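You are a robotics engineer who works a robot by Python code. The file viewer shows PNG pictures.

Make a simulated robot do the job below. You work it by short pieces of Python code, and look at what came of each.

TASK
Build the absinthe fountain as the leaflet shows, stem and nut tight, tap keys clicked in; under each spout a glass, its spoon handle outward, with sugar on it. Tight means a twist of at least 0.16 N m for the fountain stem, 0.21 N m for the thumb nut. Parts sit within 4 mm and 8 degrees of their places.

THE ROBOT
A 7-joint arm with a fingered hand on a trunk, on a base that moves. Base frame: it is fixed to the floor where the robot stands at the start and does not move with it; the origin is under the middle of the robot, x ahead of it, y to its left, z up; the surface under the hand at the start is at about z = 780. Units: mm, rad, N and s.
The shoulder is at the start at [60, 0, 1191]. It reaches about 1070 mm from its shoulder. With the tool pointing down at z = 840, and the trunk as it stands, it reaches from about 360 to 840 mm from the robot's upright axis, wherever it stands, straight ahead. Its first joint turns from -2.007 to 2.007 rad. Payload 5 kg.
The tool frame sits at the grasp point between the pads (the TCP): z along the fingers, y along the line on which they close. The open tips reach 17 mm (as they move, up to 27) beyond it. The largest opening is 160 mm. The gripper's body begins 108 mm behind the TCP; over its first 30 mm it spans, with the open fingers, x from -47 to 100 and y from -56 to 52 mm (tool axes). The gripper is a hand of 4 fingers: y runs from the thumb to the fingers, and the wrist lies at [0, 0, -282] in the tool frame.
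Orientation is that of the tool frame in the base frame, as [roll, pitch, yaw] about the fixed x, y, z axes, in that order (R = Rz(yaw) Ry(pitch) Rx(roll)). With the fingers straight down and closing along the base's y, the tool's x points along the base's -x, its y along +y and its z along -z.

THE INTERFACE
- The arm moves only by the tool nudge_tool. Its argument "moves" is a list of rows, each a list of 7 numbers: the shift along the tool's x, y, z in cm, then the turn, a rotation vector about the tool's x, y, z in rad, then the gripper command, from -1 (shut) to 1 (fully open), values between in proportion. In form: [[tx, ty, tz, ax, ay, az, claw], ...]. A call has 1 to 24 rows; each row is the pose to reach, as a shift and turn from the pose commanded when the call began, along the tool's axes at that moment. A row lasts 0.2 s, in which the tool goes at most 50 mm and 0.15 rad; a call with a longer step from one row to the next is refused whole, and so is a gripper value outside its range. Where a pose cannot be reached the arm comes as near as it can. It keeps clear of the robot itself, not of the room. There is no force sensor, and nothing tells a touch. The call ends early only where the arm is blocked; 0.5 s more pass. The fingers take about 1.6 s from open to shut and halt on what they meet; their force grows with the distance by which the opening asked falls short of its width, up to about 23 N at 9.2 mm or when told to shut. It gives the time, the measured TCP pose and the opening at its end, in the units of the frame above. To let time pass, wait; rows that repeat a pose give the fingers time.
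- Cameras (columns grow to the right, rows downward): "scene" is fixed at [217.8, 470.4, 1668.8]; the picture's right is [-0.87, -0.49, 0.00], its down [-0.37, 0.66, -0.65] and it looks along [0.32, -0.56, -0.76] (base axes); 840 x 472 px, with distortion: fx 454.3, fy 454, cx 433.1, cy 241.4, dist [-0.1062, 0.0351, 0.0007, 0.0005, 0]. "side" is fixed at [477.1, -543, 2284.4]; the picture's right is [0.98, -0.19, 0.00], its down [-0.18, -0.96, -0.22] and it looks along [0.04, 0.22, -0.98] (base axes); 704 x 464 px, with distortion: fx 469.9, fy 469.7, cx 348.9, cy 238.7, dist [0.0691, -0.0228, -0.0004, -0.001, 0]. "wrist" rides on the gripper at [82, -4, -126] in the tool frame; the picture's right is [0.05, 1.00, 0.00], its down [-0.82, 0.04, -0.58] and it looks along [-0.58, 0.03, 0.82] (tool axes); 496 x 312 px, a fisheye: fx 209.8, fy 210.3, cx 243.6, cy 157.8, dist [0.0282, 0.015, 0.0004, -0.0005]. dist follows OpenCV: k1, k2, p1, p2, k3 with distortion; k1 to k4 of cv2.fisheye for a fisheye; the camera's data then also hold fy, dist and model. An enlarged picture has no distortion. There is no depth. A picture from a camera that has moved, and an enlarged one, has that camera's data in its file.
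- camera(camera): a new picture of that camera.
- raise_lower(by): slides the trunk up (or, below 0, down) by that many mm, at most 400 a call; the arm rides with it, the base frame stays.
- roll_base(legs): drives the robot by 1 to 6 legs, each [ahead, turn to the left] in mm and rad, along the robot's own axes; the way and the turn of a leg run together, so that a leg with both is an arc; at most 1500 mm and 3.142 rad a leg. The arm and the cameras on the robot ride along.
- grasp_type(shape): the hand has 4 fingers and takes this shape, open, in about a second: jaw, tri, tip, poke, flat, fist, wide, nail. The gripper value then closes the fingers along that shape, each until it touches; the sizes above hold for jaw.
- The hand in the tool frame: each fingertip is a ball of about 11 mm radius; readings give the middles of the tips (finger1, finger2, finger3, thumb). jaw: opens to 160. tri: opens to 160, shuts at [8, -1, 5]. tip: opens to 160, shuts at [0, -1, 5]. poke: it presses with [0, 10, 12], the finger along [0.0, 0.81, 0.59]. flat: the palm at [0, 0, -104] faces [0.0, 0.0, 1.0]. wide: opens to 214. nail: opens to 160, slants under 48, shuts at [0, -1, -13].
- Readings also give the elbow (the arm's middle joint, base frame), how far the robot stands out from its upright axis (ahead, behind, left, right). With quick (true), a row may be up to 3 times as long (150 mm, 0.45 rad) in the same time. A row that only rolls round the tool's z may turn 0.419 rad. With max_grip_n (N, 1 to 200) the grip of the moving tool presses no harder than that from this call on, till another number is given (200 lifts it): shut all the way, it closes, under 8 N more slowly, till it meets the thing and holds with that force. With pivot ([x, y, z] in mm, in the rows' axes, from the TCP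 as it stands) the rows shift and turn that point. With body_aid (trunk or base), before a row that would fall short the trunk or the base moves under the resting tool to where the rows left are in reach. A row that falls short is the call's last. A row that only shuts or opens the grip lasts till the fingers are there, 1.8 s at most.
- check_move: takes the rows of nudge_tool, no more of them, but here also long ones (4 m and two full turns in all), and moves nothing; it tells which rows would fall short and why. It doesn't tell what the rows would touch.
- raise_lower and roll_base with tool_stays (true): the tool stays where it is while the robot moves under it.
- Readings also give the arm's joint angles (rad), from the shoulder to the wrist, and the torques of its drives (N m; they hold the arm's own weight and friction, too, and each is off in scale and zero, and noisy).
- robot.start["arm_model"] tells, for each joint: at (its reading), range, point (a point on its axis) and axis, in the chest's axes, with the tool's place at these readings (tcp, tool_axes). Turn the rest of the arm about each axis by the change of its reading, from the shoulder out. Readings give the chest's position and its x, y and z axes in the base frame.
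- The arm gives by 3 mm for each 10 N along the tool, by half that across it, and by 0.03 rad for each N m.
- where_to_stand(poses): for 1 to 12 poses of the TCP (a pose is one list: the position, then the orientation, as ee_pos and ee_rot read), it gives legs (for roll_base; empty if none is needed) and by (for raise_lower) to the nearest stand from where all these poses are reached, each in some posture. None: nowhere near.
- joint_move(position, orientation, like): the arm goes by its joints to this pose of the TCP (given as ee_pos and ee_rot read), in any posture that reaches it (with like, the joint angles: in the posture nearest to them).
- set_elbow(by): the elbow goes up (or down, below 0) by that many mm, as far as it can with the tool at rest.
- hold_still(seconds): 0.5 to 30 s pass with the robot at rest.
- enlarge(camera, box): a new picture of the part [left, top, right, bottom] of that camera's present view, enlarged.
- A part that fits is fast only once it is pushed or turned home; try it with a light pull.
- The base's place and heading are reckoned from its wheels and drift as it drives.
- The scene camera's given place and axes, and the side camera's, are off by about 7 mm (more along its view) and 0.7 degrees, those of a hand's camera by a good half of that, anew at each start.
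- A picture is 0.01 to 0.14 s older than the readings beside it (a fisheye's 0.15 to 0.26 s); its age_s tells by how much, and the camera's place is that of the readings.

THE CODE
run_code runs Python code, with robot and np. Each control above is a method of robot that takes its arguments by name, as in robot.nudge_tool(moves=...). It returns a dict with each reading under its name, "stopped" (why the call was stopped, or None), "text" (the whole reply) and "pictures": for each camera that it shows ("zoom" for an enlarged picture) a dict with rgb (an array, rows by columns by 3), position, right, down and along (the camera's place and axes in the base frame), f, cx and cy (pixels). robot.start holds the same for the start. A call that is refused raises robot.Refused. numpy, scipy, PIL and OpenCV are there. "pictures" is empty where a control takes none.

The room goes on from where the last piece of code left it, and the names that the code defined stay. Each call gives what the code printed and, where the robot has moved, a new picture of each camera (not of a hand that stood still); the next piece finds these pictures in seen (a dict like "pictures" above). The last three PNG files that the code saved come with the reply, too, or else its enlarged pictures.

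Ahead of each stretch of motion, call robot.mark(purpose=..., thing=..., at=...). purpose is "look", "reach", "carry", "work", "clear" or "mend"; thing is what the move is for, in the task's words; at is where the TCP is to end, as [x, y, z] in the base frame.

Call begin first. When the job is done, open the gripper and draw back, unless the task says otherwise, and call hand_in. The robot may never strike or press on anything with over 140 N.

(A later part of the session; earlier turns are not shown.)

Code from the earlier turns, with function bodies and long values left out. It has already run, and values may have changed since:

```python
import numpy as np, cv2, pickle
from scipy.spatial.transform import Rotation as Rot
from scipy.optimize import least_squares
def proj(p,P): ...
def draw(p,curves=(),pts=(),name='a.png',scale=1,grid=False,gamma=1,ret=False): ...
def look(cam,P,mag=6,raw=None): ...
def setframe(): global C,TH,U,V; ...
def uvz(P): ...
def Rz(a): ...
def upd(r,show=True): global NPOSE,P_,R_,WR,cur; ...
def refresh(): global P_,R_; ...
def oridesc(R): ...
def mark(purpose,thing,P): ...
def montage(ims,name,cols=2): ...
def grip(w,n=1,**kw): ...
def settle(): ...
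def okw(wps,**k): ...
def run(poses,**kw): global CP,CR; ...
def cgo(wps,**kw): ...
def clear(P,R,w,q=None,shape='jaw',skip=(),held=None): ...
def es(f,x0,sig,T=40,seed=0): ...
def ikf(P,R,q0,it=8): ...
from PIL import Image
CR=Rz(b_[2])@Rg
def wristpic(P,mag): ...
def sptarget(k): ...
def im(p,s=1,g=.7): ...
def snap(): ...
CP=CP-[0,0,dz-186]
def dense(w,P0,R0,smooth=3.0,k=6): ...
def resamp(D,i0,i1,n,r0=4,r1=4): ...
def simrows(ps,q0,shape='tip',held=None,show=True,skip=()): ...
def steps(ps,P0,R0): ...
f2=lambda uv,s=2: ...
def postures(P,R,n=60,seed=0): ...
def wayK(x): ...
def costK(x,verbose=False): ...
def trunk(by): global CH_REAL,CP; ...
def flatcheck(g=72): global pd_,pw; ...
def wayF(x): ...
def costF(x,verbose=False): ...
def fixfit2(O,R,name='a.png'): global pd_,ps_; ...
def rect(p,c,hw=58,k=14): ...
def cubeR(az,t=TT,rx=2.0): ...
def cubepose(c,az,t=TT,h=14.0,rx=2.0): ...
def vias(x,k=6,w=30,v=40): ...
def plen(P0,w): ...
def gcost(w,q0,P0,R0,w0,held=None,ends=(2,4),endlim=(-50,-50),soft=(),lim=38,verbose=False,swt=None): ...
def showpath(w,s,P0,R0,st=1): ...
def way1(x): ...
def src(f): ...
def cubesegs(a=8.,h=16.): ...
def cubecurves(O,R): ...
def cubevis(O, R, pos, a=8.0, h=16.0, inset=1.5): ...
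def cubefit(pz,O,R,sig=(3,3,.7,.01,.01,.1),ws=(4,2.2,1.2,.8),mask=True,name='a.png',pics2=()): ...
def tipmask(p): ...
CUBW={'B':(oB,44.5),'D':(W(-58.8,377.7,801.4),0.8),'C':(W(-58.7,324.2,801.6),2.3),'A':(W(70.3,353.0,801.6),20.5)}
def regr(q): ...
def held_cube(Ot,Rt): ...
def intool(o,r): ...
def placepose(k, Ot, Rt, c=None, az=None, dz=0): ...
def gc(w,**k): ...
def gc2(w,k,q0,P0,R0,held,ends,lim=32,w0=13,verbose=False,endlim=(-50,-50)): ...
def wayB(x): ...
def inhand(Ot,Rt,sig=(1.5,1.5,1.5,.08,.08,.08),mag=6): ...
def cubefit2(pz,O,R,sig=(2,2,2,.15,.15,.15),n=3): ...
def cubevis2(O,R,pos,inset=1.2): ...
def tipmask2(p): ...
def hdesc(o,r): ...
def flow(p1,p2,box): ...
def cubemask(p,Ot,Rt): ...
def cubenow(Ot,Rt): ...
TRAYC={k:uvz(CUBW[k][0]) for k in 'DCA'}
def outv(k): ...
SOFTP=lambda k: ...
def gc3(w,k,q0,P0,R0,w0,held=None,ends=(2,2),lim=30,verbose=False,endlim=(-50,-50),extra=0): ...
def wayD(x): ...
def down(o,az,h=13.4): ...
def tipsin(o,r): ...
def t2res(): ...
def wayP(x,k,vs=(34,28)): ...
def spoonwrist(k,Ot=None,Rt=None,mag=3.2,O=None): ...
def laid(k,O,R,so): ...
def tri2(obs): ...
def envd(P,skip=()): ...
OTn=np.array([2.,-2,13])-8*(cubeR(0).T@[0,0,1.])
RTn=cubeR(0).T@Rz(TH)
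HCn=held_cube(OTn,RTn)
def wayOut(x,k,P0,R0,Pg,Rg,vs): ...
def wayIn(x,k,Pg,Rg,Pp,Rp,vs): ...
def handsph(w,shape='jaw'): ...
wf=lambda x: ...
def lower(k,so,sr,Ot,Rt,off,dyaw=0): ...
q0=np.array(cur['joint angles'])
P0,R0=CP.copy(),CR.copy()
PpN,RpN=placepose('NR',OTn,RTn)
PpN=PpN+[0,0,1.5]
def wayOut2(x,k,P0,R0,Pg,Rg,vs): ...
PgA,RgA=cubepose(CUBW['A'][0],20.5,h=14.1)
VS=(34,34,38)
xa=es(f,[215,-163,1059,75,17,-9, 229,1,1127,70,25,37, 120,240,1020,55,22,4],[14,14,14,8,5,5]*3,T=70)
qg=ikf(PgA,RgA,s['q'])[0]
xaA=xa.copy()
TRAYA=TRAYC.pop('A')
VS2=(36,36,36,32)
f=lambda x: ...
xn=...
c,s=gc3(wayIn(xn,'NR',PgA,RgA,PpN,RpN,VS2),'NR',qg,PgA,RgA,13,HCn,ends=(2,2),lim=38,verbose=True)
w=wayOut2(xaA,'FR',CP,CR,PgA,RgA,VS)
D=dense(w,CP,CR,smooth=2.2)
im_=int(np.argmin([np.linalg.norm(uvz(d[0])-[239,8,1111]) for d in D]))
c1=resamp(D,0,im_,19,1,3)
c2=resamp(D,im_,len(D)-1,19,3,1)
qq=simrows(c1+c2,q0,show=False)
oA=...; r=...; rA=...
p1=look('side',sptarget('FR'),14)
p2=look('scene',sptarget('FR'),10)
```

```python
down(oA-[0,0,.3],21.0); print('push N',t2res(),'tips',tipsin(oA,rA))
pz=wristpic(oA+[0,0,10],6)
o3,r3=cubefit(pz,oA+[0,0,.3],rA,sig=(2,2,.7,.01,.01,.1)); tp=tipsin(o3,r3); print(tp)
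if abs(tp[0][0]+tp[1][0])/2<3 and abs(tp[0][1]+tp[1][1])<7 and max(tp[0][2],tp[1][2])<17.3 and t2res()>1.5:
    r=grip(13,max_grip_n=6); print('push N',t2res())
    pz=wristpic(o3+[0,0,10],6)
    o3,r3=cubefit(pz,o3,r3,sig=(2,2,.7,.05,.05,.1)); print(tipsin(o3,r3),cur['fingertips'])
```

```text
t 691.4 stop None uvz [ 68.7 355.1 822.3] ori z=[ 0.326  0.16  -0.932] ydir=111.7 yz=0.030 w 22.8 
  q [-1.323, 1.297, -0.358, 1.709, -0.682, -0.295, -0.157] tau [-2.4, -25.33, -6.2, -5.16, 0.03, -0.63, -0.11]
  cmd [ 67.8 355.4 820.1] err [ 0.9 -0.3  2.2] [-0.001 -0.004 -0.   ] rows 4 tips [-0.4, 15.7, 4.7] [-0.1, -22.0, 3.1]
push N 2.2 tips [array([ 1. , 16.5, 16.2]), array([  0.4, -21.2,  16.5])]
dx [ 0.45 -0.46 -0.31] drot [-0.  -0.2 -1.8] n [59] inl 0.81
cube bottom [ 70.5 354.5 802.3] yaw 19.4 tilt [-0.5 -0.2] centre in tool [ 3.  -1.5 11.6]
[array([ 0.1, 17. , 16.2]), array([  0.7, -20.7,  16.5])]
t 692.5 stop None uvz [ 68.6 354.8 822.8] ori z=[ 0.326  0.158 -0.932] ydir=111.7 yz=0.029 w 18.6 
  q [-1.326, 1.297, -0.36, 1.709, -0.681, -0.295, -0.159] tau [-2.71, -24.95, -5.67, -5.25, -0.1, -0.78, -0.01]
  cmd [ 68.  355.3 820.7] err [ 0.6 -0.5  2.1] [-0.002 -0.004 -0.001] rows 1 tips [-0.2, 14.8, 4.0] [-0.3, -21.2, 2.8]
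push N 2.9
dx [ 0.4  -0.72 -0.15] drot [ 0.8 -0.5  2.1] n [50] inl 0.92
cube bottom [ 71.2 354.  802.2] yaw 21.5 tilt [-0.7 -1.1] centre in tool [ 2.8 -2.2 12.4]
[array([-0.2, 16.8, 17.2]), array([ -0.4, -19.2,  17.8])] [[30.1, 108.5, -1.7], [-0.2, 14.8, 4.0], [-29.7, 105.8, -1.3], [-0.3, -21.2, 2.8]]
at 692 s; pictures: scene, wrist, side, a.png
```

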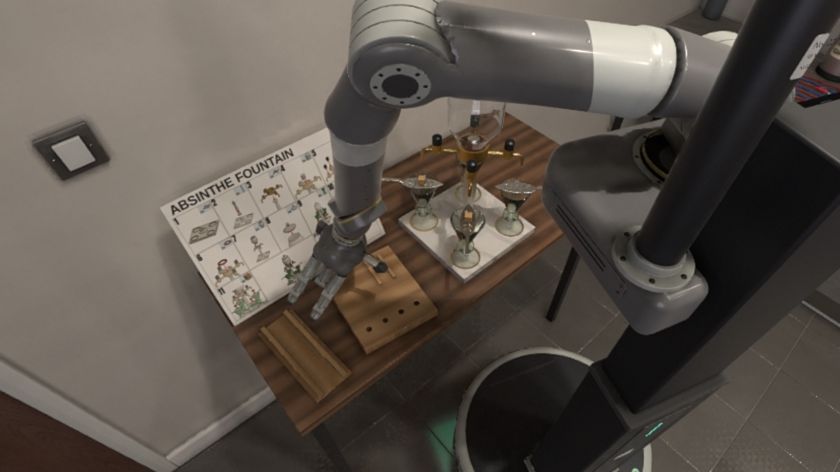

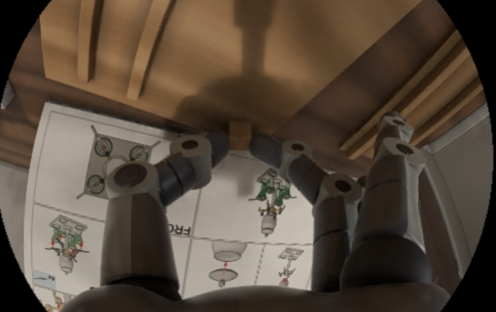

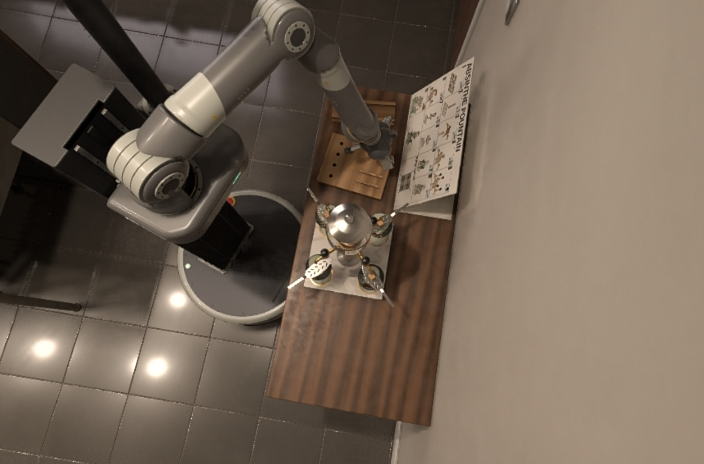

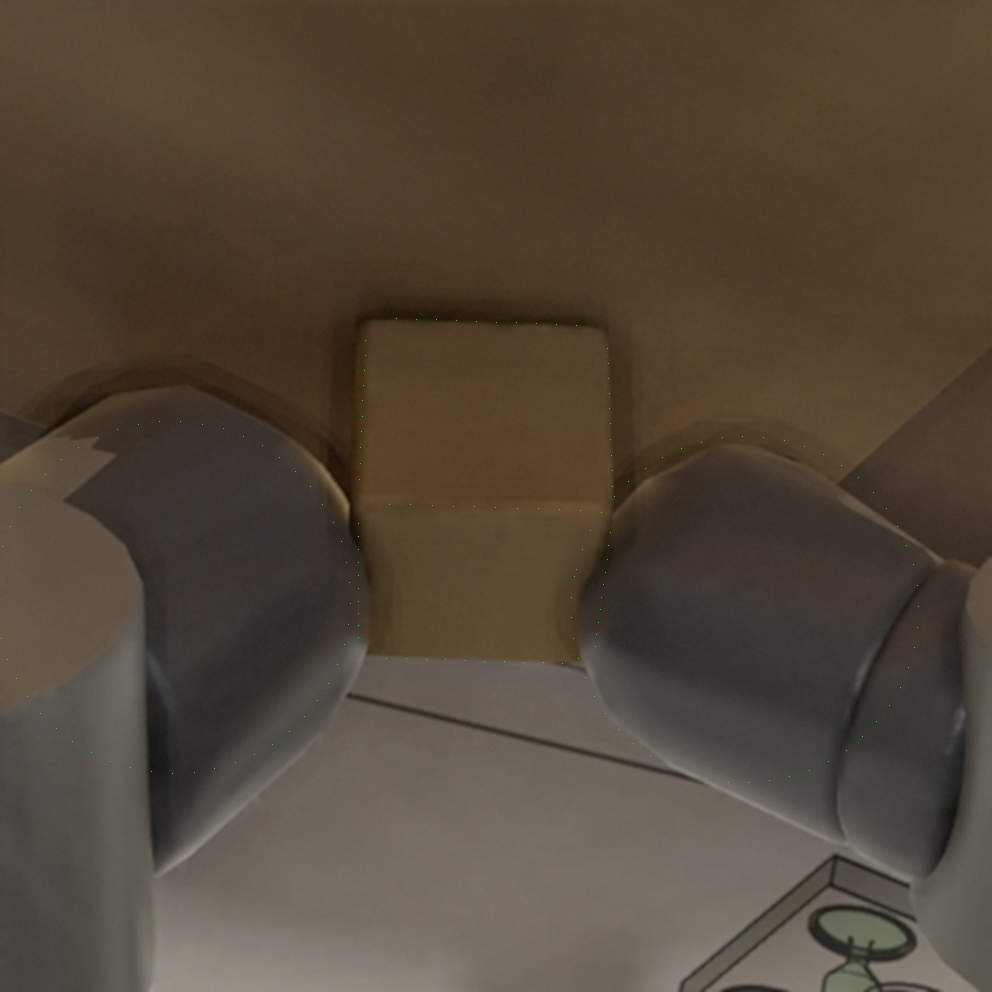

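```python
TRAYC.pop('A')
OT,RT=intool(o3+[0,0,.4],Rz(np.arctan2(r3[1,0],r3[0,0])))
Pp,Rp=placepose('NR',OT,RT); Pp=Pp+[0,0,1.5]
mark('carry','sugar cube',Pp)
r=cgo([(P_+[0,0,35],CR,None,10)],smooth=1.6)
OT1,RT1=inhand(OT,RT)
print('moved in hand',np.linalg.norm((OT1+8*RT1[:,2])-(OT+8*RT[:,2])).round(1),cur['fingertips'])
pLift=wristpic(P_+R_@[2,-2,11],6)
Pp,Rp=placepose('NR',OT1,RT1); Pp=Pp+[0,0,1.5]; print(uvz(Pp),oridesc(Rp))
q0=np.array(cur['joint angles']); HC=held_cube(OT1,RT1)
wf=lambda x:wayIn(x,'NR',CP,CR,Pp,Rp,VS2)[1:]
f=lambda x:gc3(wf(x),'NR',q0,CP,CR,13,HC,ends=(1,2),lim=40)[0]
xn2=es(f,xn,[12,12,12,6,4,4]*4,T=80)
c,s=gc3(wf(xn2),'NR',q0,CP,CR,13,HC,ends=(1,2),lim=40,verbose=True); showpath(wf(xn2),s,CP,CR); print(okw(wf(xn2)+[(Pp,Rp)]))
```

```text
t 694.0 stop None uvz [ 67.6 353.8 857.9] ori z=[ 0.324  0.162 -0.932] ydir=111.7 yz=0.033 w 16.7 
  q [-1.306, 1.199, -0.34, 1.777, -0.73, -0.269, -0.169] tau [-1.57, -27.18, -6.92, -6.12, -0.04, -0.24, -0.02]
  cmd [ 68.6 354.8 857.8] err [-1.  -1.   0.1] [ 0.002 -0.001 -0.001] rows 6 tips [0.2, 15.9, 5.3] [0.5, -20.7, 3.4]
dx [-0.49  0.1  -0.63] drot [-0.8 -2.5  1.5] n [50] inl 1.0
cube bottom [ 69.6 353.  837. ] yaw 23.0 tilt [-2.4 -0.4] centre in tool [ 3.5 -1.9 12.4]
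tips in cube frame [array([ 1.3, 17.4, 16.5]), array([ -0.5, -19.2,  16.7])] w 16.7
moved in hand 1.1 [[29.6, 109.0, -3.4], [0.2, 15.9, 5.3], [-29.9, 109.7, -4.5], [0.5, -20.7, 3.4]]
[-79.317 -77.037 953.411] z=[ 0.205  0.25  -0.946] ydir=133.6 yz=0.042
evals 817 cost 63.8 [ 147.  271. 1004.   63.   23.   -8.  255.  -27. 1110.   44.   30.    3.  166. -181. 1122.   59.   25.   -8.  -90. -197.  999.   69.   21.   -4.]
rows 37 err 0.2 marg 0.11 q [-0.35  0.87 -0.51  2.44 -1.06 -0.84 -1.17] sw -24 dqmax 0.15 [(21, 36, 'thumb/tapNR'), (23, 36, 'f0/tapNR'), (30, 36, 'palm/tapNR'), (32, 34, 'held/tapNR'), (33, 36, 'f-30/tapNR'), (36, 36, 'box/stem')]
0 [ 70. 353. 861.] min 34 held tray [-1.3   1.2  -0.34  1.78 -0.75 -0.27 -0.18]
1 [ 80. 343. 879.] min 52 held tray [-1.26  1.15 -0.35  1.81 -0.83 -0.32 -0.22]
2 [ 92. 329. 902.] min 54 thumb leaflet [-1.21  1.1  -0.36  1.84 -0.95 -0.37 -0.27]
3 [105. 316. 926.] min 53 thumb leaflet [-1.16  1.05 -0.37  1.85 -1.09 -0.43 -0.3 ]
4 [117. 303. 949.] min 53 thumb leaflet [-1.11  1.01 -0.39  1.85 -1.24 -0.49 -0.3 ]
5 [130. 289. 973.] min 53 thumb leaflet [-1.08  0.97 -0.42  1.84 -1.37 -0.57 -0.3 ]
6 [142. 275. 996.] min 53 thumb leaflet [-1.04  0.94 -0.45  1.82 -1.48 -0.66 -0.31]
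7 [ 154.  250. 1012.] min 51 thumb leaflet [-1.    0.92 -0.47  1.82 -1.5  -0.71 -0.32]
8 [ 166.  218. 1023.] min 46 cam tapFL [-0.95  0.9  -0.49  1.83 -1.49 -0.74 -0.32]
9 [ 178.  186. 1034.] min 42 thumb leaflet [-0.9   0.88 -0.51  1.84 -1.49 -0.77 -0.3 ]
10 [ 189.  154. 1046.] min 41 cam stem [-0.85  0.87 -0.52  1.84 -1.49 -0.8  -0.28]
11 [ 201.  122. 1057.] min 42 cam stem [-0.8   0.86 -0.54  1.83 -1.49 -0.84 -0.25]
12 [ 212.   89. 1068.] min 49 cam stem [-0.75  0.85 -0.55  1.81 -1.5  -0.87 -0.22]
13 [ 224.   57. 1080.] min 52 f30 tapFL [-0.69  0.85 -0.57  1.79 -1.51 -0.91 -0.17]
14 [ 236.   25. 1091.] min 52 thumb wall [-0.64  0.85 -0.58  1.76 -1.51 -0.95 -0.13]
15 [ 247.   -7. 1102.] min 44 thumb wall [-0.59  0.85 -0.59  1.72 -1.52 -0.98 -0.07]
16 [ 247.  -39. 1110.] min 44 thumb wall [-0.54  0.85 -0.61  1.7  -1.54 -1.03 -0.07]
17 [ 230.  -70. 1113.] min 51 f30 stem [-0.49  0.85 -0.62  1.7  -1.56 -1.1  -0.15]
18 [ 212. -101. 1115.] min 40 f30 tapFR [-0.44  0.85 -0.64  1.69 -1.59 -1.16 -0.24]
19 [ 194. -132. 1118.] min 40 f30 tapFR [-0.39  0.85 -0.65  1.68 -1.62 -1.22 -0.32]
20 [ 176. -163. 1120.] min 47 f-30 stem [-0.34  0.86 -0.67  1.66 -1.65 -1.27 -0.41]
21 [ 154. -181. 1116.] min 52 f-30 stem [-0.32  0.86 -0.68  1.69 -1.67 -1.29 -0.49]
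22 [ 125. -184. 1102.] min 48 f-30 stem [-0.32  0.85 -0.69  1.76 -1.66 -1.26 -0.58]
23 [  97. -186. 1088.] min 50 f-30 stem [-0.31  0.84 -0.7   1.84 -1.65 -1.24 -0.68]
24 [  68. -188. 1075.] min 50 f-30 tapNR [-0.31  0.84 -0.71  1.91 -1.64 -1.21 -0.77]
25 [  39. -189. 1061.] min 48 f-30 tapNR [-0.3   0.85 -0.72  1.97 -1.62 -1.19 -0.87]
26 [  10. -191. 1047.] min 41 f-30 tapNR [-0.28  0.85 -0.72  2.03 -1.6  -1.16 -0.96]
27 [ -18. -193. 1033.] min 48 f-30 tapNR [-0.26  0.87 -0.72  2.08 -1.58 -1.14 -1.07]
28 [ -47. -195. 1019.] min 60 f30 spoonNR [-0.24  0.89 -0.72  2.13 -1.56 -1.12 -1.17]
29 [ -75. -196. 1005.] min 58 f30 spoonNR [-0.21  0.91 -0.72  2.18 -1.53 -1.1  -1.27]
30 [ -90. -183.  996.] min 52 f0 spoonNR [-0.22  0.91 -0.71  2.24 -1.47 -1.07 -1.3 ]
31 [ -91. -159.  989.] min 35 f0 spoonNR [-0.25  0.9  -0.67  2.31 -1.39 -1.01 -1.26]
32 [ -93. -133.  983.] min 22 f0 spoonNR [-0.28  0.88 -0.63  2.37 -1.29 -0.95 -1.23]
33 [ -94. -108.  977.] min 17 held spoonNR [-0.31  0.87 -0.58  2.43 -1.17 -0.9  -1.2 ]
34 [-91. -90. 972.] min 17 held NR [-0.33  0.86 -0.53  2.45 -1.09 -0.86 -1.18]
35 [-84. -82. 968.] min 14 held NR [-0.35  0.87 -0.52  2.45 -1.06 -0.85 -1.17]
36 [-83. -81. 967.] min 13 held NR [-0.35  0.87 -0.51  2.44 -1.06 -0.84 -1.17]
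(True, 'every row is in reach')
at 694 s; pictures: scene, wrist, side, a.png
```

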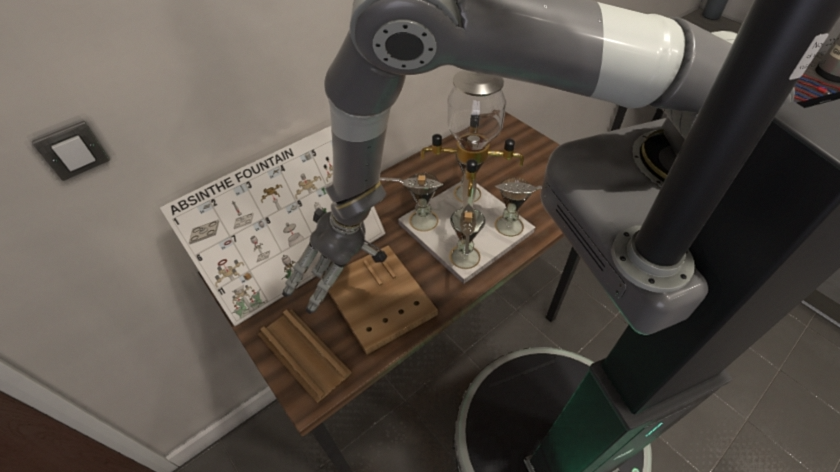

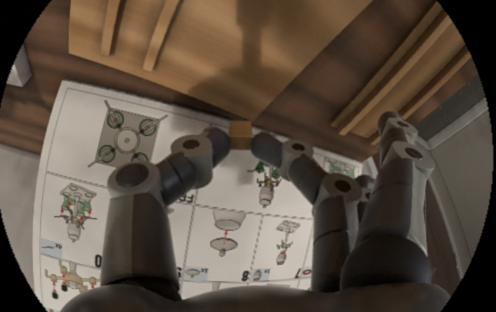

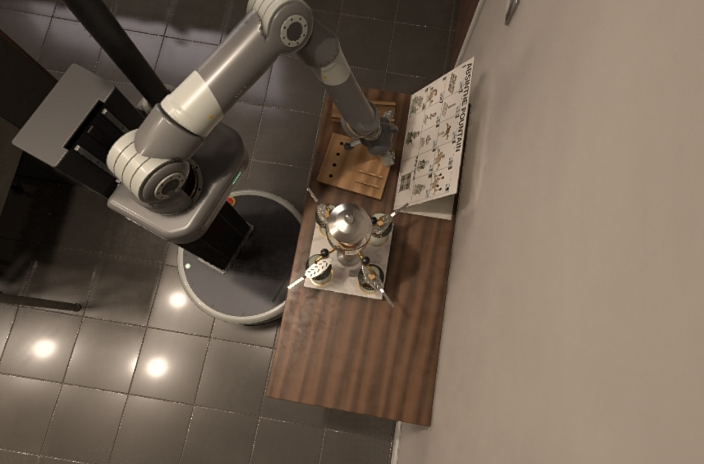

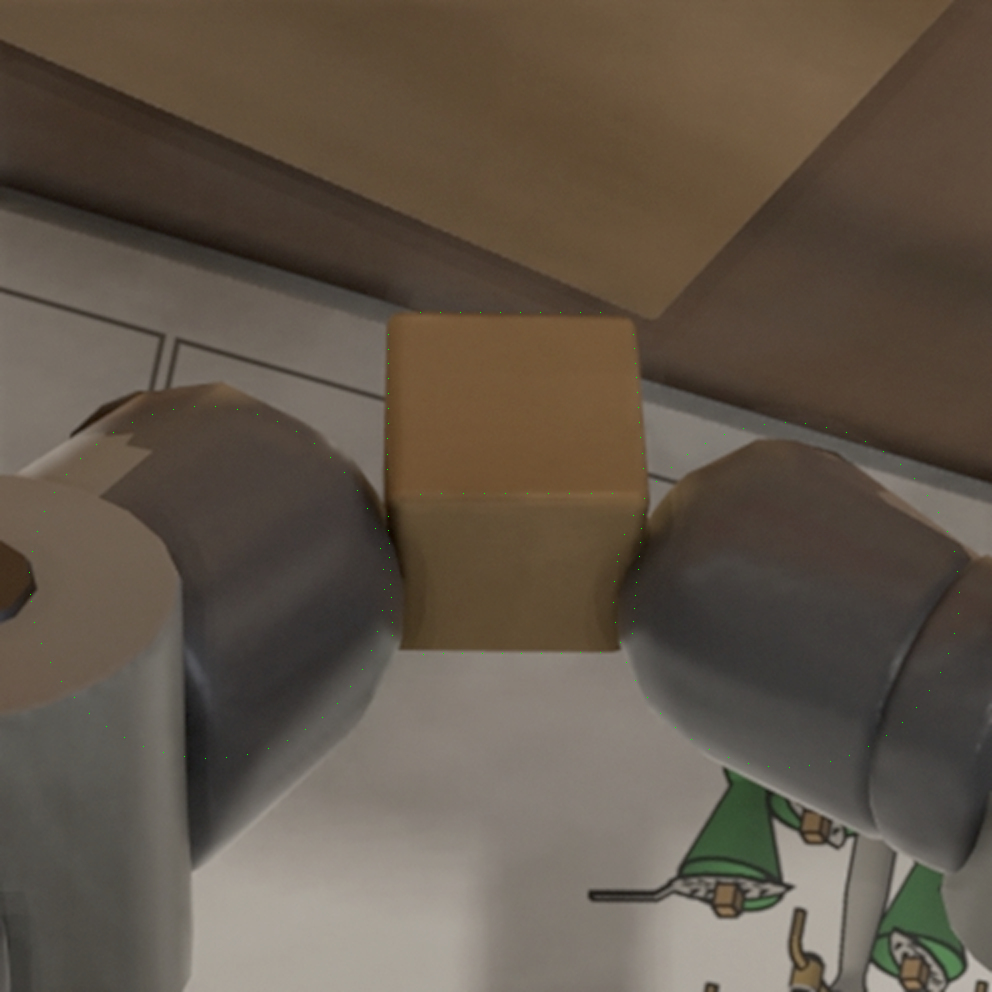

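```python
Pp,Rp=placepose('NR',OT1+8*RT1[:,2]-8*RT[:,2],RT); Pp=Pp+[0,0,1.5]; print(uvz(Pp),oridesc(Rp))
w=wf(xn2); c,s=gc3(w,'NR',q0,CP,CR,13,HC,ends=(1,2),lim=40,verbose=True); ok=okw(w+[(Pp,Rp)]); print(ok); assert ok[0]
D=dense(w,CP,CR,smooth=2.2)
im_=int(np.argmin([np.linalg.norm(uvz(d[0])-[250,-25,1108]) for d in D]))
c1=resamp(D,0,im_,19,2,3); c2=resamp(D,im_,len(D)-1,23,3,1)
print(steps(c1,CP,CR),steps(c2,c1[-1][0],c1[-1][1]))
qq=simrows(c1+c2,q0,held=HC,show=False)
r=run(c1); print('pred',qq[18].round(2))
OT2,RT2=inhand(OT1,RT1)
mv=np.linalg.norm((OT2+8*RT2[:,2])-(OT1+8*RT1[:,2])); print('moved in hand',mv.round(1))
if mv<1.0 and abs(np.array(cur['joint angles'])-qq[18]).max()<.2 and not r['stopped']:
    r=run(c2); settle(); print('pred',qq[-1].round(2))
    OT2,RT2=inhand(OT2,RT2)
    so,sr,ow=spoonwrist('NR',OT2,RT2)
    print('cube in spoon frame',(sr.T@(cubenow(OT2,RT2)-so)).round(1))
```

```text
[-79.846 -77.344 953.351] z=[ 0.236  0.275 -0.932] ydir=135.2 yz=0.029
rows 37 err 0.2 marg 0.11 q [-0.3   0.88 -0.5   2.45 -1.03 -0.89 -1.25] sw -24 dqmax 0.15 [(20, 36, 'thumb/tapNR'), (24, 36, 'f0/tapNR'), (32, 34, 'held/tapNR'), (34, 36, 'palm/tapNR'), (38, 36, 'f-30/tapNR')]
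(True, 'every row is in reach')
(array([ 0.,  4., 23., 30., 30., 30., 30., 30., 32., 36., 36., 36., 36., 36., 36., 36., 33., 17.,  2.]), array([0.  , 0.02, 0.1 , 0.13, 0.13, 0.13, 0.13, 0.12, 0.02, 0.05, 0.06, 0.06, 0.06, 0.06, 0.06, 0.06, 0.05, 0.02, 0.  ])) (array([ 2., 16., 32., 35., 35., 35., 30., 30., 31., 31., 31., 31., 31., 31., 31., 24., 23., 25., 25., 23., 14.,  6.,  0.]), array([0.  , 0.02, 0.08, 0.09, 0.09, 0.09, 0.06, 0.02, 0.02, 0.02, 0.02, 0.02, 0.02, 0.02, 0.01, 0.02, 0.1 , 0.12, 0.12, 0.1 , 0.02, 0.  , 0.  ]))
t 698.1 stop None uvz [ 251.2  -21.7 1104.3] ori z=[ 0.35   0.342 -0.872] ydir=132.0 yz=0.023 w 14.3 
  q [-0.586, 0.867, -0.63, 1.7, -1.504, -1.025, -0.051] tau [-2.15, -26.45, -8.42, -9.67, 0.52, -0.17, -0.08]
  cmd [ 249.6  -22.8 1107. ] err [ 1.6  1.  -2.7] [-0.004  0.004 -0.001] rows 19 tips [-0.1, 14.8, 5.9] [0.5, -20.7, 3.4]
pred [-0.56  0.85 -0.6   1.7  -1.53 -1.01 -0.06]
dx [-0.16 -0.23 -0.16] drot [0.1 1.4 0.8] n [50] inl 0.92
cube bottom [ 255.7  -20.3 1083.7] yaw 43.9 tilt [-7.5 -5.3] centre in tool [ 3.5 -2.1 12.5]
tips in cube frame [array([ 1.7, 16.5, 16.2]), array([ -1. , -19. ,  16.8])] w 14.3
moved in hand 0.3
t 702.9 stop None uvz [-82.2 -80.8 967.3] ori z=[ 0.232  0.278 -0.932] ydir=135.3 yz=0.032 w 14.3 
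  q [-0.34, 0.895, -0.532, 2.443, -1.021, -0.925, -1.216] tau [-1.04, -18.32, -6.24, -1.45, -0.3, -0.8, -0.03]
  cmd [-83.4 -80.9 967.4] err [ 1.2  0.1 -0.1] [0.002 0.003 0.002] rows 23 tips [-0.1, 14.8, 5.9] [0.4, -20.1, 4.4]
pred [-0.3   0.88 -0.5   2.45 -1.03 -0.89 -1.25]
dx [-0.32 -0.15  0.05] drot [-0.8 -1.1  0.3] n [48] inl 0.77
cube bottom [-80.  -81.5 946.5] yaw 47.7 tilt [-2.6 -0.5] centre in tool [ 3.9 -2.2 12.3]
tips in cube frame [array([ 2.4, 16.4, 16.3]), array([ -0. , -18.4,  15.6])] w 14.3
dx [-0.53  0.11  0.95] drot [-0.   0.2  0.1] n [69] inl 0.97
spoon O [-75.4 -77.4 933.2] head -135.3 pitch(handle up) -0.2 roll -0.0  fixed-cam O [-75.9 -77.7 932.2] head -135.4 pitch(handle up) 0.3 roll 1.7
dx [ 0.27 -0.26 -0.15] drot [-0.  0.  0.] n [56] inl 0.89
rim [-77.4 -76.5 930.8] rim in spoon frame [ 0.7 -2.1 -2.3]  by fixed cams [ 0.5 -1.8 -2.9]
cube in spoon frame [ 6.1 -0.3 13.4]
at 703 s; pictures: scene, wrist, side, a.png, b.png
```

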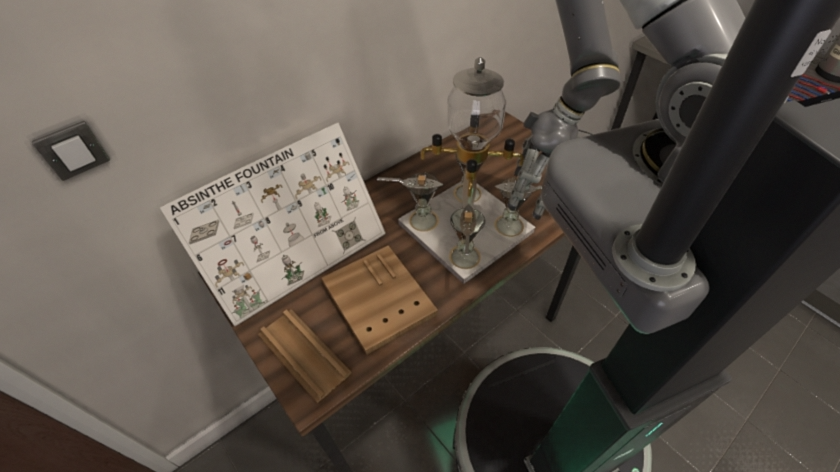

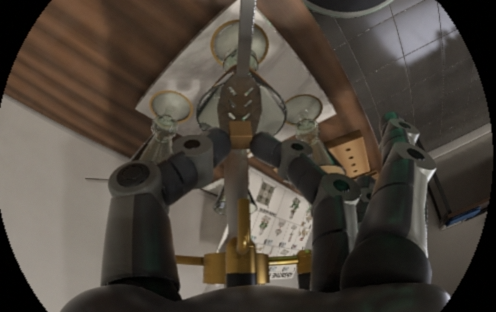

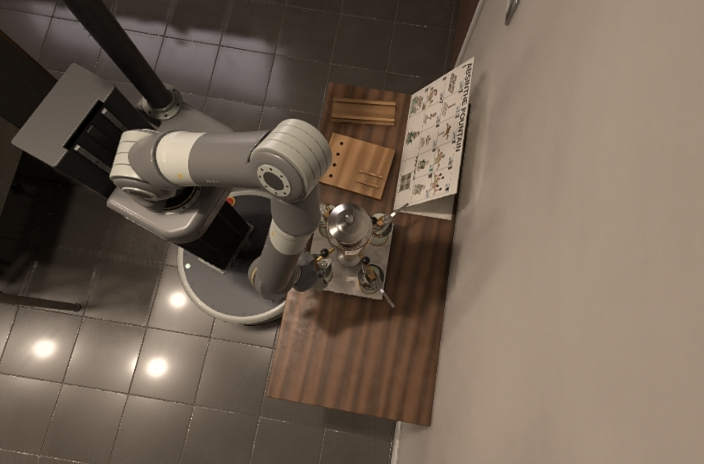

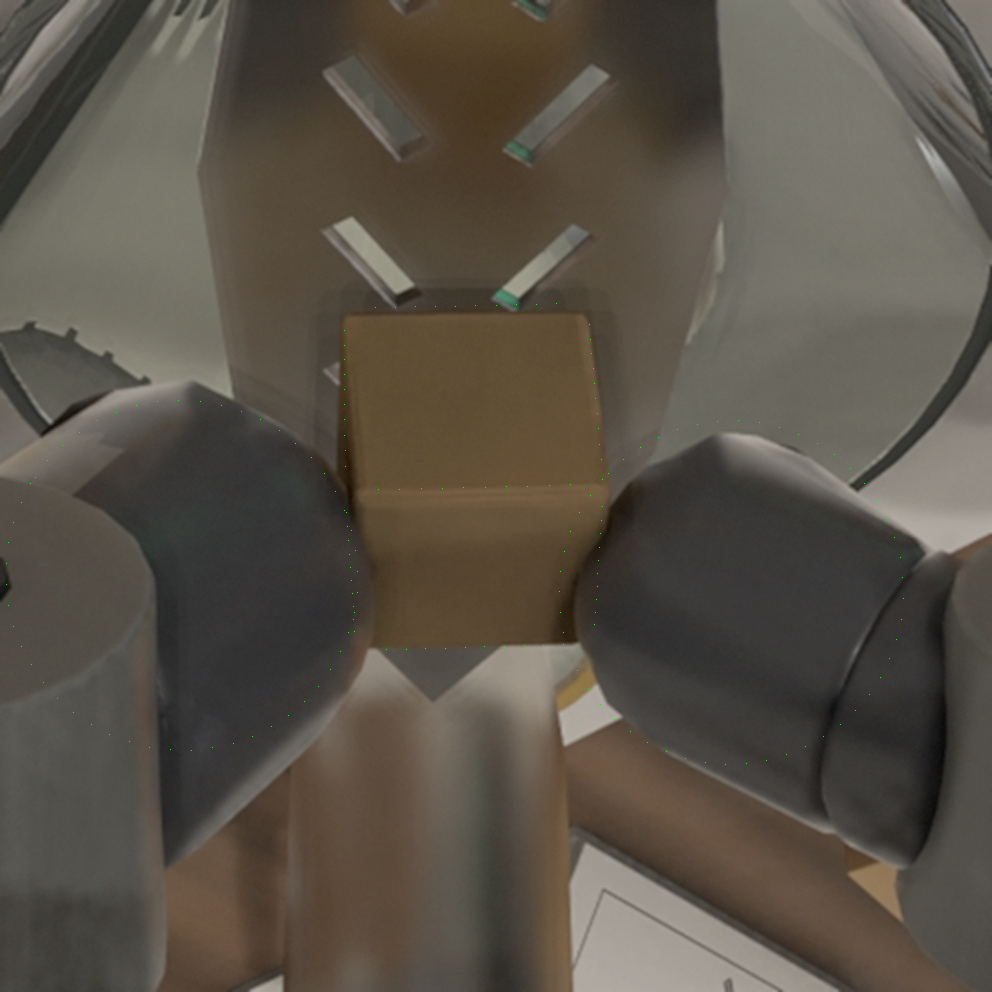

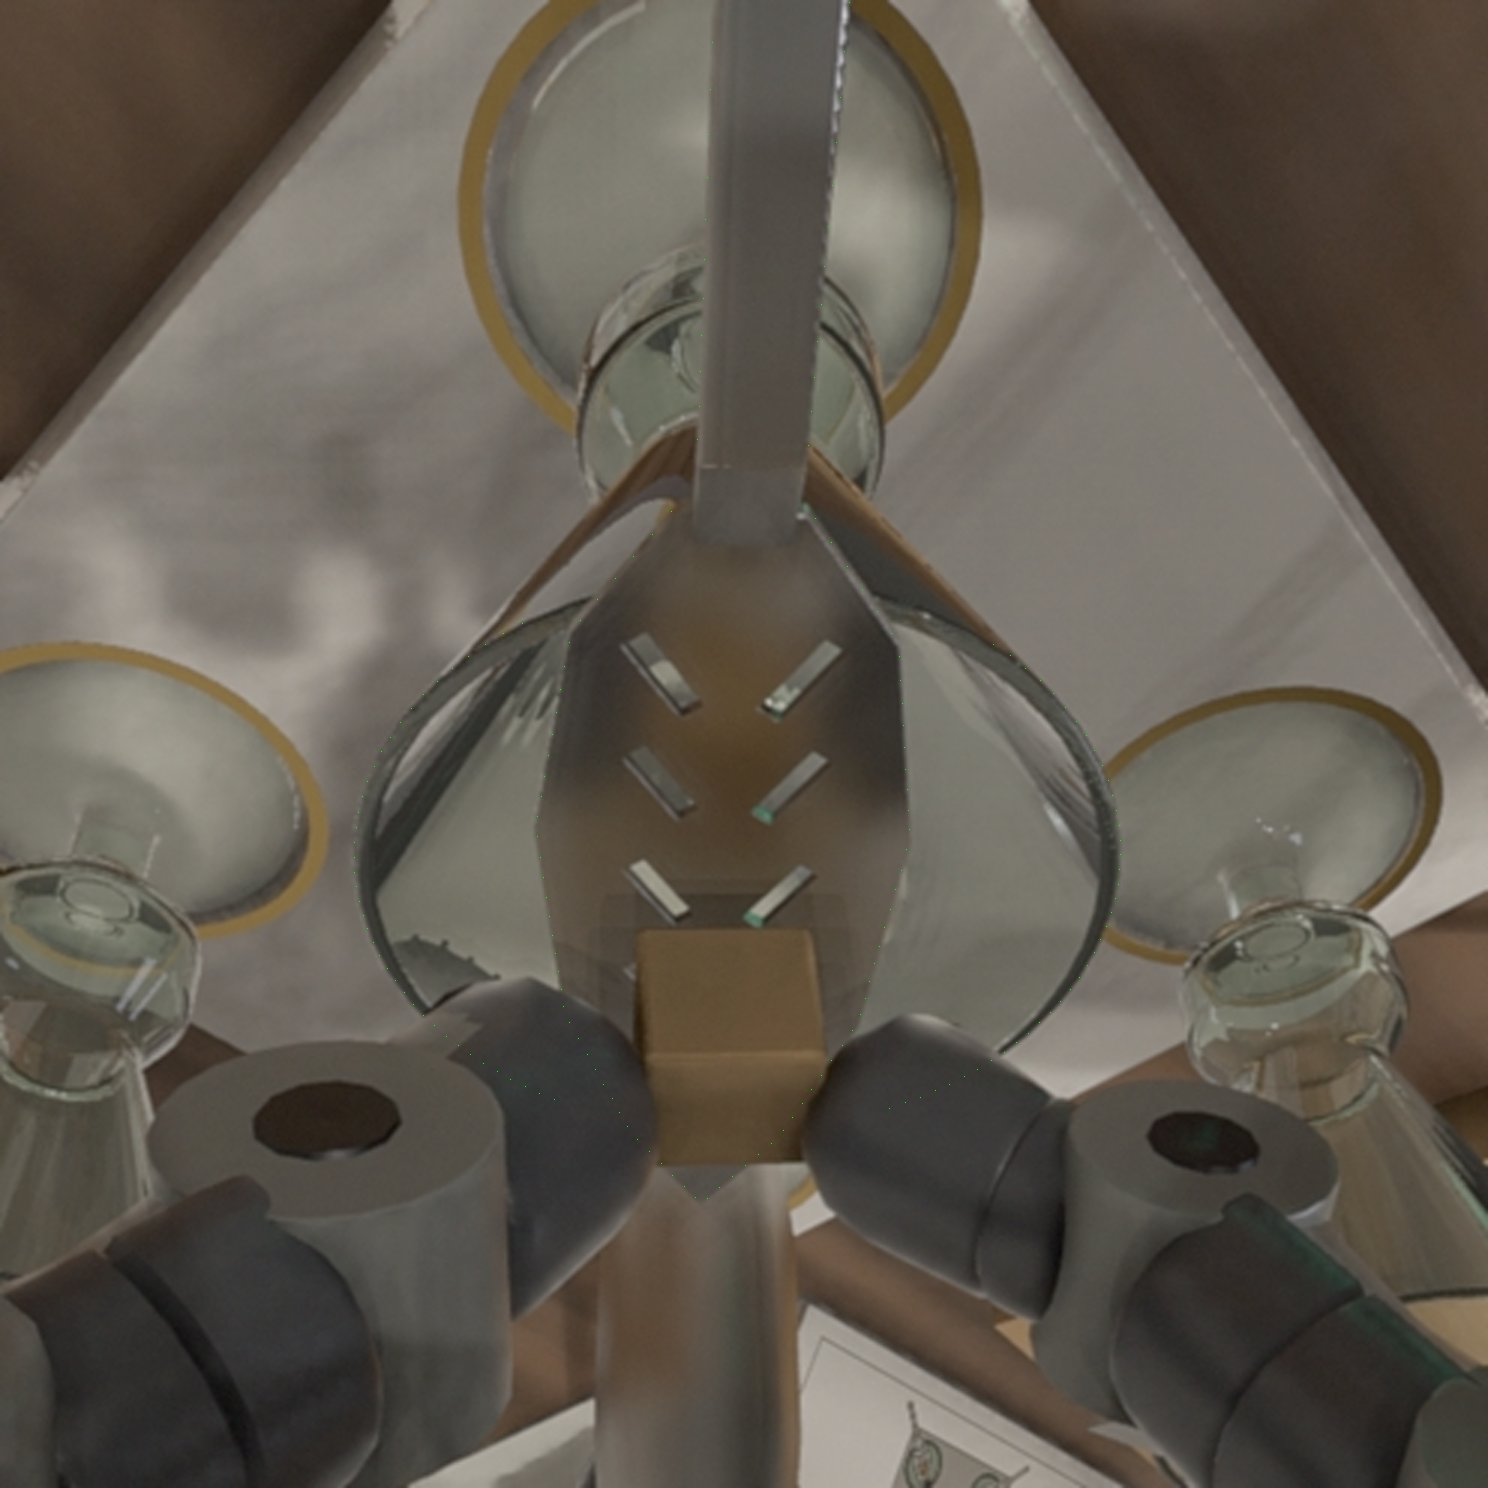

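```python
pz=wristpic(P_+R_@(OT2+10*RT2[:,2]),6)
Image.fromarray(im(pz,4,.6)[480:1480,480:1480]).save('b.png')
O,R=P_+R_@OT2,R_@RT2
best=[]
for tl in (0,3,6):
    Rr=Rot.from_rotvec(np.radians(tl)*np.cross([0,0,1.],R_[:,1])).as_matrix()@R_@RT; Oo=O+8*R[:,2]-8*Rr[:,2]
    o,r_,A=cubefit2(pz,Oo,Rr,sig=(1,1,1,.1,.1,.1)); hdesc(o,r_); best.append((o,r_,A))
montage([np.array(draw(pz,[o+A@r_.T],ret=True,gamma=.6,scale=4))[480:1480,480:1480] for o,r_,A in (best[0],best[2])],'m.png')
```

```text
dx [-0.04 -0.03  0.03] drot [-0.2  0.  -0. ] n [59] inl 1.0
tilt [-2.7  0.2] yaw 46.8 centre in tool [ 4.2 -2.3 12. ] tips [array([ 2.5, 16.5, 16.3]), array([  0.6, -18.3,  15.3])]
dx [ 0.33  0.02 -0.25] drot [-0.2 -0.1 -0.1] n [62] inl 1.0
tilt [-4.2  0.8] yaw 43.9 centre in tool [ 3.5 -2.5 13. ] tips [array([ 0.8, 16.5, 17.4]), array([  0.6, -18.4,  15.5])]
dx [ 0.37 -0.   -0.23] drot [-0.2 -0.2 -0.4] n [62] inl 1.0
tilt [-4.2  0.7] yaw 43.9 centre in tool [ 3.5 -2.5 12.9] tips [array([ 0.8, 16.5, 17.3]), array([  0.7, -18.4,  15.5])]
at 703 s; pictures: b.png, m.png
```

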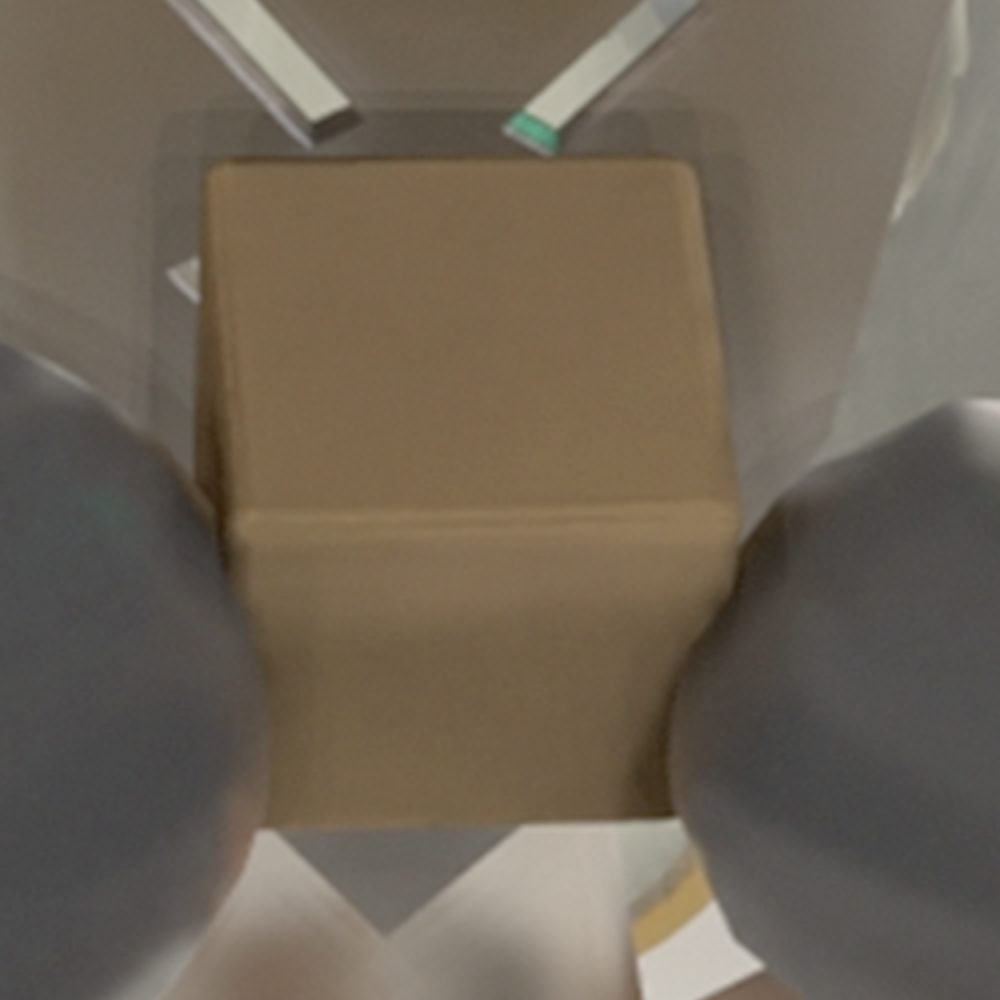

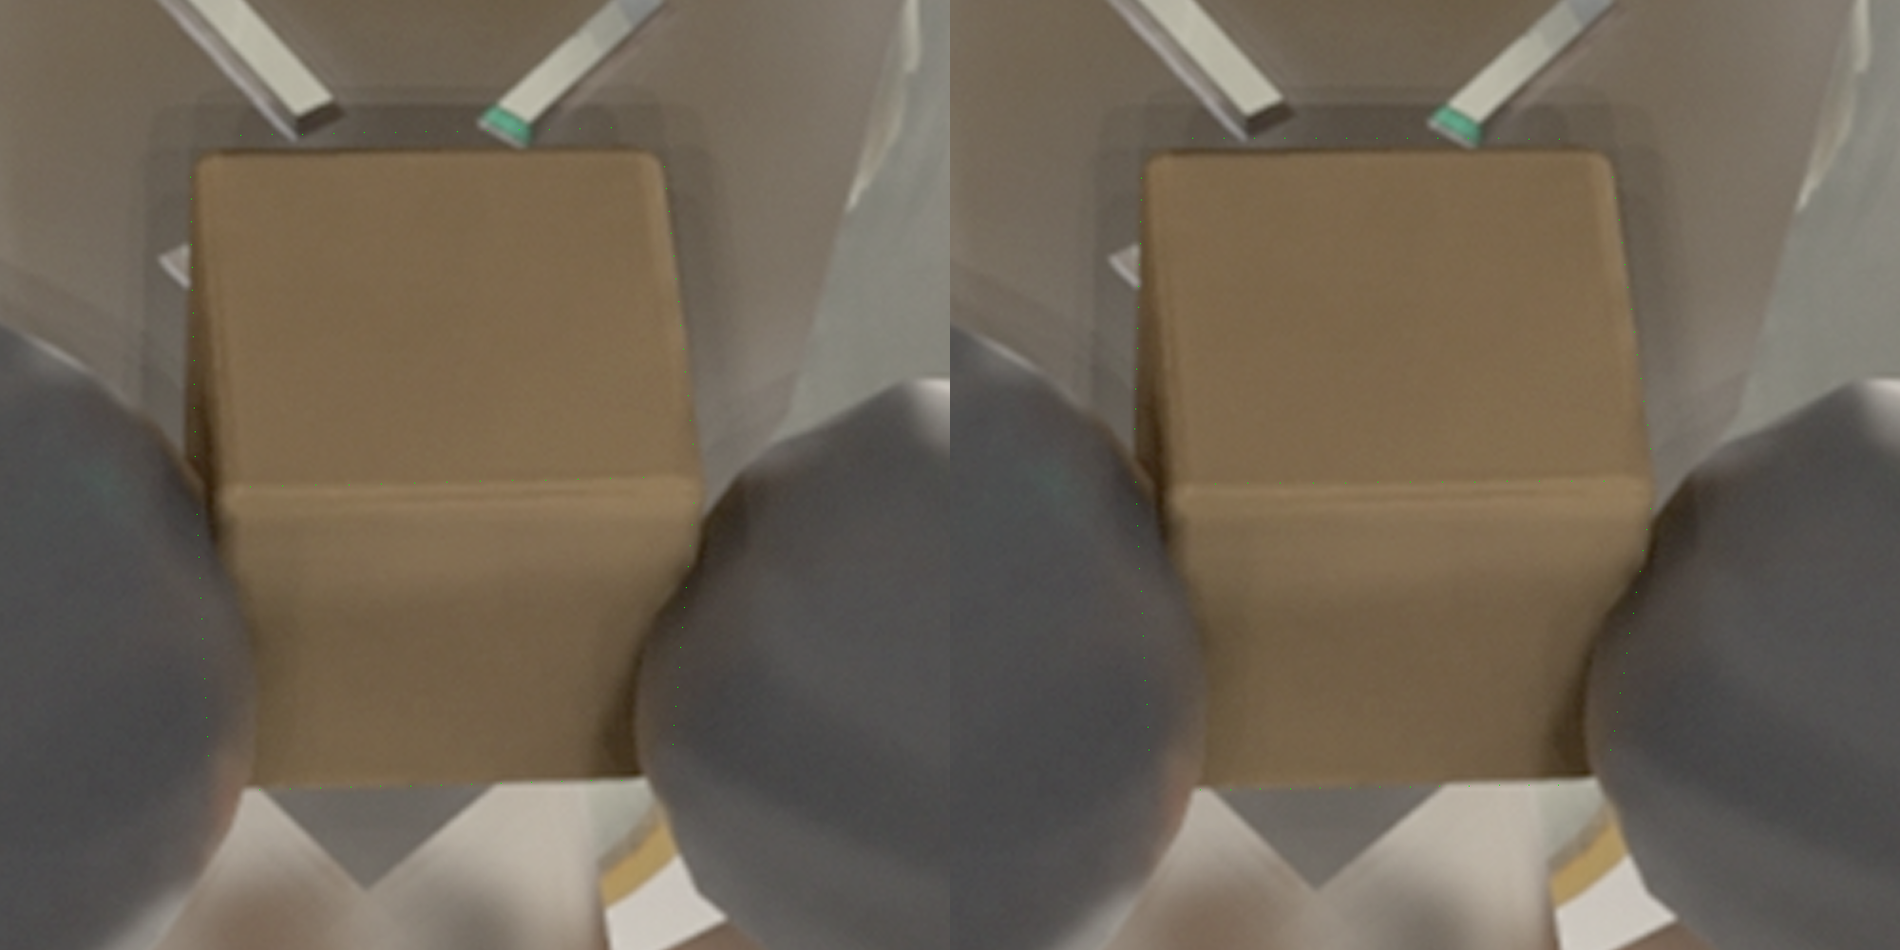

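```python
R=R_@RT; print('cube axes in tool',RT.round(2))
# cube frame: +x away from the camera, +y towards the finger
g=lambda x,y:f2((x+480,y+480),4)
a=7.75
obs=[(pz,(-a,-8,.25),g(206,159)),(pz,(-a,8,.25),g(696,158)),(pz,(-a,-8,15.75),g(229,524)),(pz,(-a,8,15.75),g(742,513)),(pz,(a,-8,.25),g(194,485))]
O=P_+R_@OT2; ps_=lambda x:(O+R@x[:3],R@Rot.from_rotvec(x[3:]).as_matrix())
def res(x):
    o,r=ps_(x); e=[(proj(p,o+r@np.array(X))-uv)*wt for (p,X,uv),wt in zip(obs,(1,1,1,1,np.array([1,.2])))]
    A_,B_=proj(pz,o+r@[a,-8,15.75]),proj(pz,o+r@[a,8,15.75]); n=np.array([-(B_-A_)[1],(B_-A_)[0]]); n/=np.linalg.norm(n)
    return np.r_[np.concatenate(e)/.8,[(g(270,829)-A_)@n/.5,(g(660,818)-A_)@n/.5],x/[1,1,1,.1,.1,.1]]
s_=least_squares(res,np.zeros(6),x_scale=[1,1,1,.01,.01,.01]); print(s_.fun.round(1)); o,r_=ps_(s_.x); hdesc(o,r_)
print('centre in spoon frame',(sr.T@(o+8*r_[:,2]-so)).round(1))
```

```text
cube axes in tool [[-0.93  0.01 -0.36]
 [-0.    1.    0.03]
 [ 0.36  0.03 -0.93]]
[-0.5 -0.1 -0.8 -0.8 -0.3 -0.4  1.1  0.6  0.6 -0.5  0.3 -0.8  1.2 -0.5 -0.8 -0.7 -0.2 -0.2]
tilt [-3.6  1.9] yaw 43.9 centre in tool [ 3.  -2.3 13.6] tips [array([-0.1, 16.3, 17.9]), array([ -0.2, -18.6,  15.8])]
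centre in spoon frame [ 5.  -0.4 20.5]
at 703 s; pictures: none, as the robot has not moved
```

```python
RT2=R_.T@r_; OT2=np.array([3.3,-2.3,13.1])-8*RT2[:,2]
so,sr,OT3,RT3,rel=lower('NR',so,sr,OT2,RT2,[1.2,-.7,1.3],0)
```

```text
shift [  2.4   3.5 -11.6]
t 704.6 stop None uvz [-80.7 -78.1 955. ] ori z=[ 0.235  0.275 -0.932] ydir=135.3 yz=0.029 w 14.3 
  q [-0.335, 0.929, -0.51, 2.428, -0.986, -0.929, -1.236] tau [-1.34, -18.83, -5.88, -1.13, -0.1, -0.79, -0.11]
  cmd [-79.8 -77.3 955.9] err [-0.9 -0.8 -0.9] [-0.001 -0.     0.001] rows 5 tips [-0.1, 14.8, 5.9] [0.4, -20.1, 4.4]
dx [ 0.58  0.08 -0.27] drot [ 0.2 -1.9  1. ] n [49] inl 1.0
cube bottom [-77.5 -78.2 933.4] yaw 45.1 tilt [-4.8  0.5] centre in tool [ 3.1 -2.3 13.5]
tips in cube frame [array([ 0.6, 16.2, 17.7]), array([ -0.2, -18.6,  15.8])] w 14.3
dx [ 1.3  -0.72 -0.54] drot [0.  0.3 0. ] n [67] inl 0.88
spoon O [-76.9 -77.8 932.7] head -135.4 pitch(handle up) -0.3 roll 0.0  fixed-cam O [-75.9 -77.7 932.2] head -135.4 pitch(handle up) 0.3 roll 1.7
dx [ 0.02 -0.24 -0.25] drot [0. 0. 0.] n [50] inl 0.94
rim [-78.7 -76.7 930.2] rim in spoon frame [ 0.5 -2.1 -2.4]  by fixed cams [ 0.5 -1.8 -2.9]
cube in spoon frame [ 0.7 -0.2  0.7] push -1.1
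at 705 s; pictures: scene, wrist, side, a.png, b.png
```

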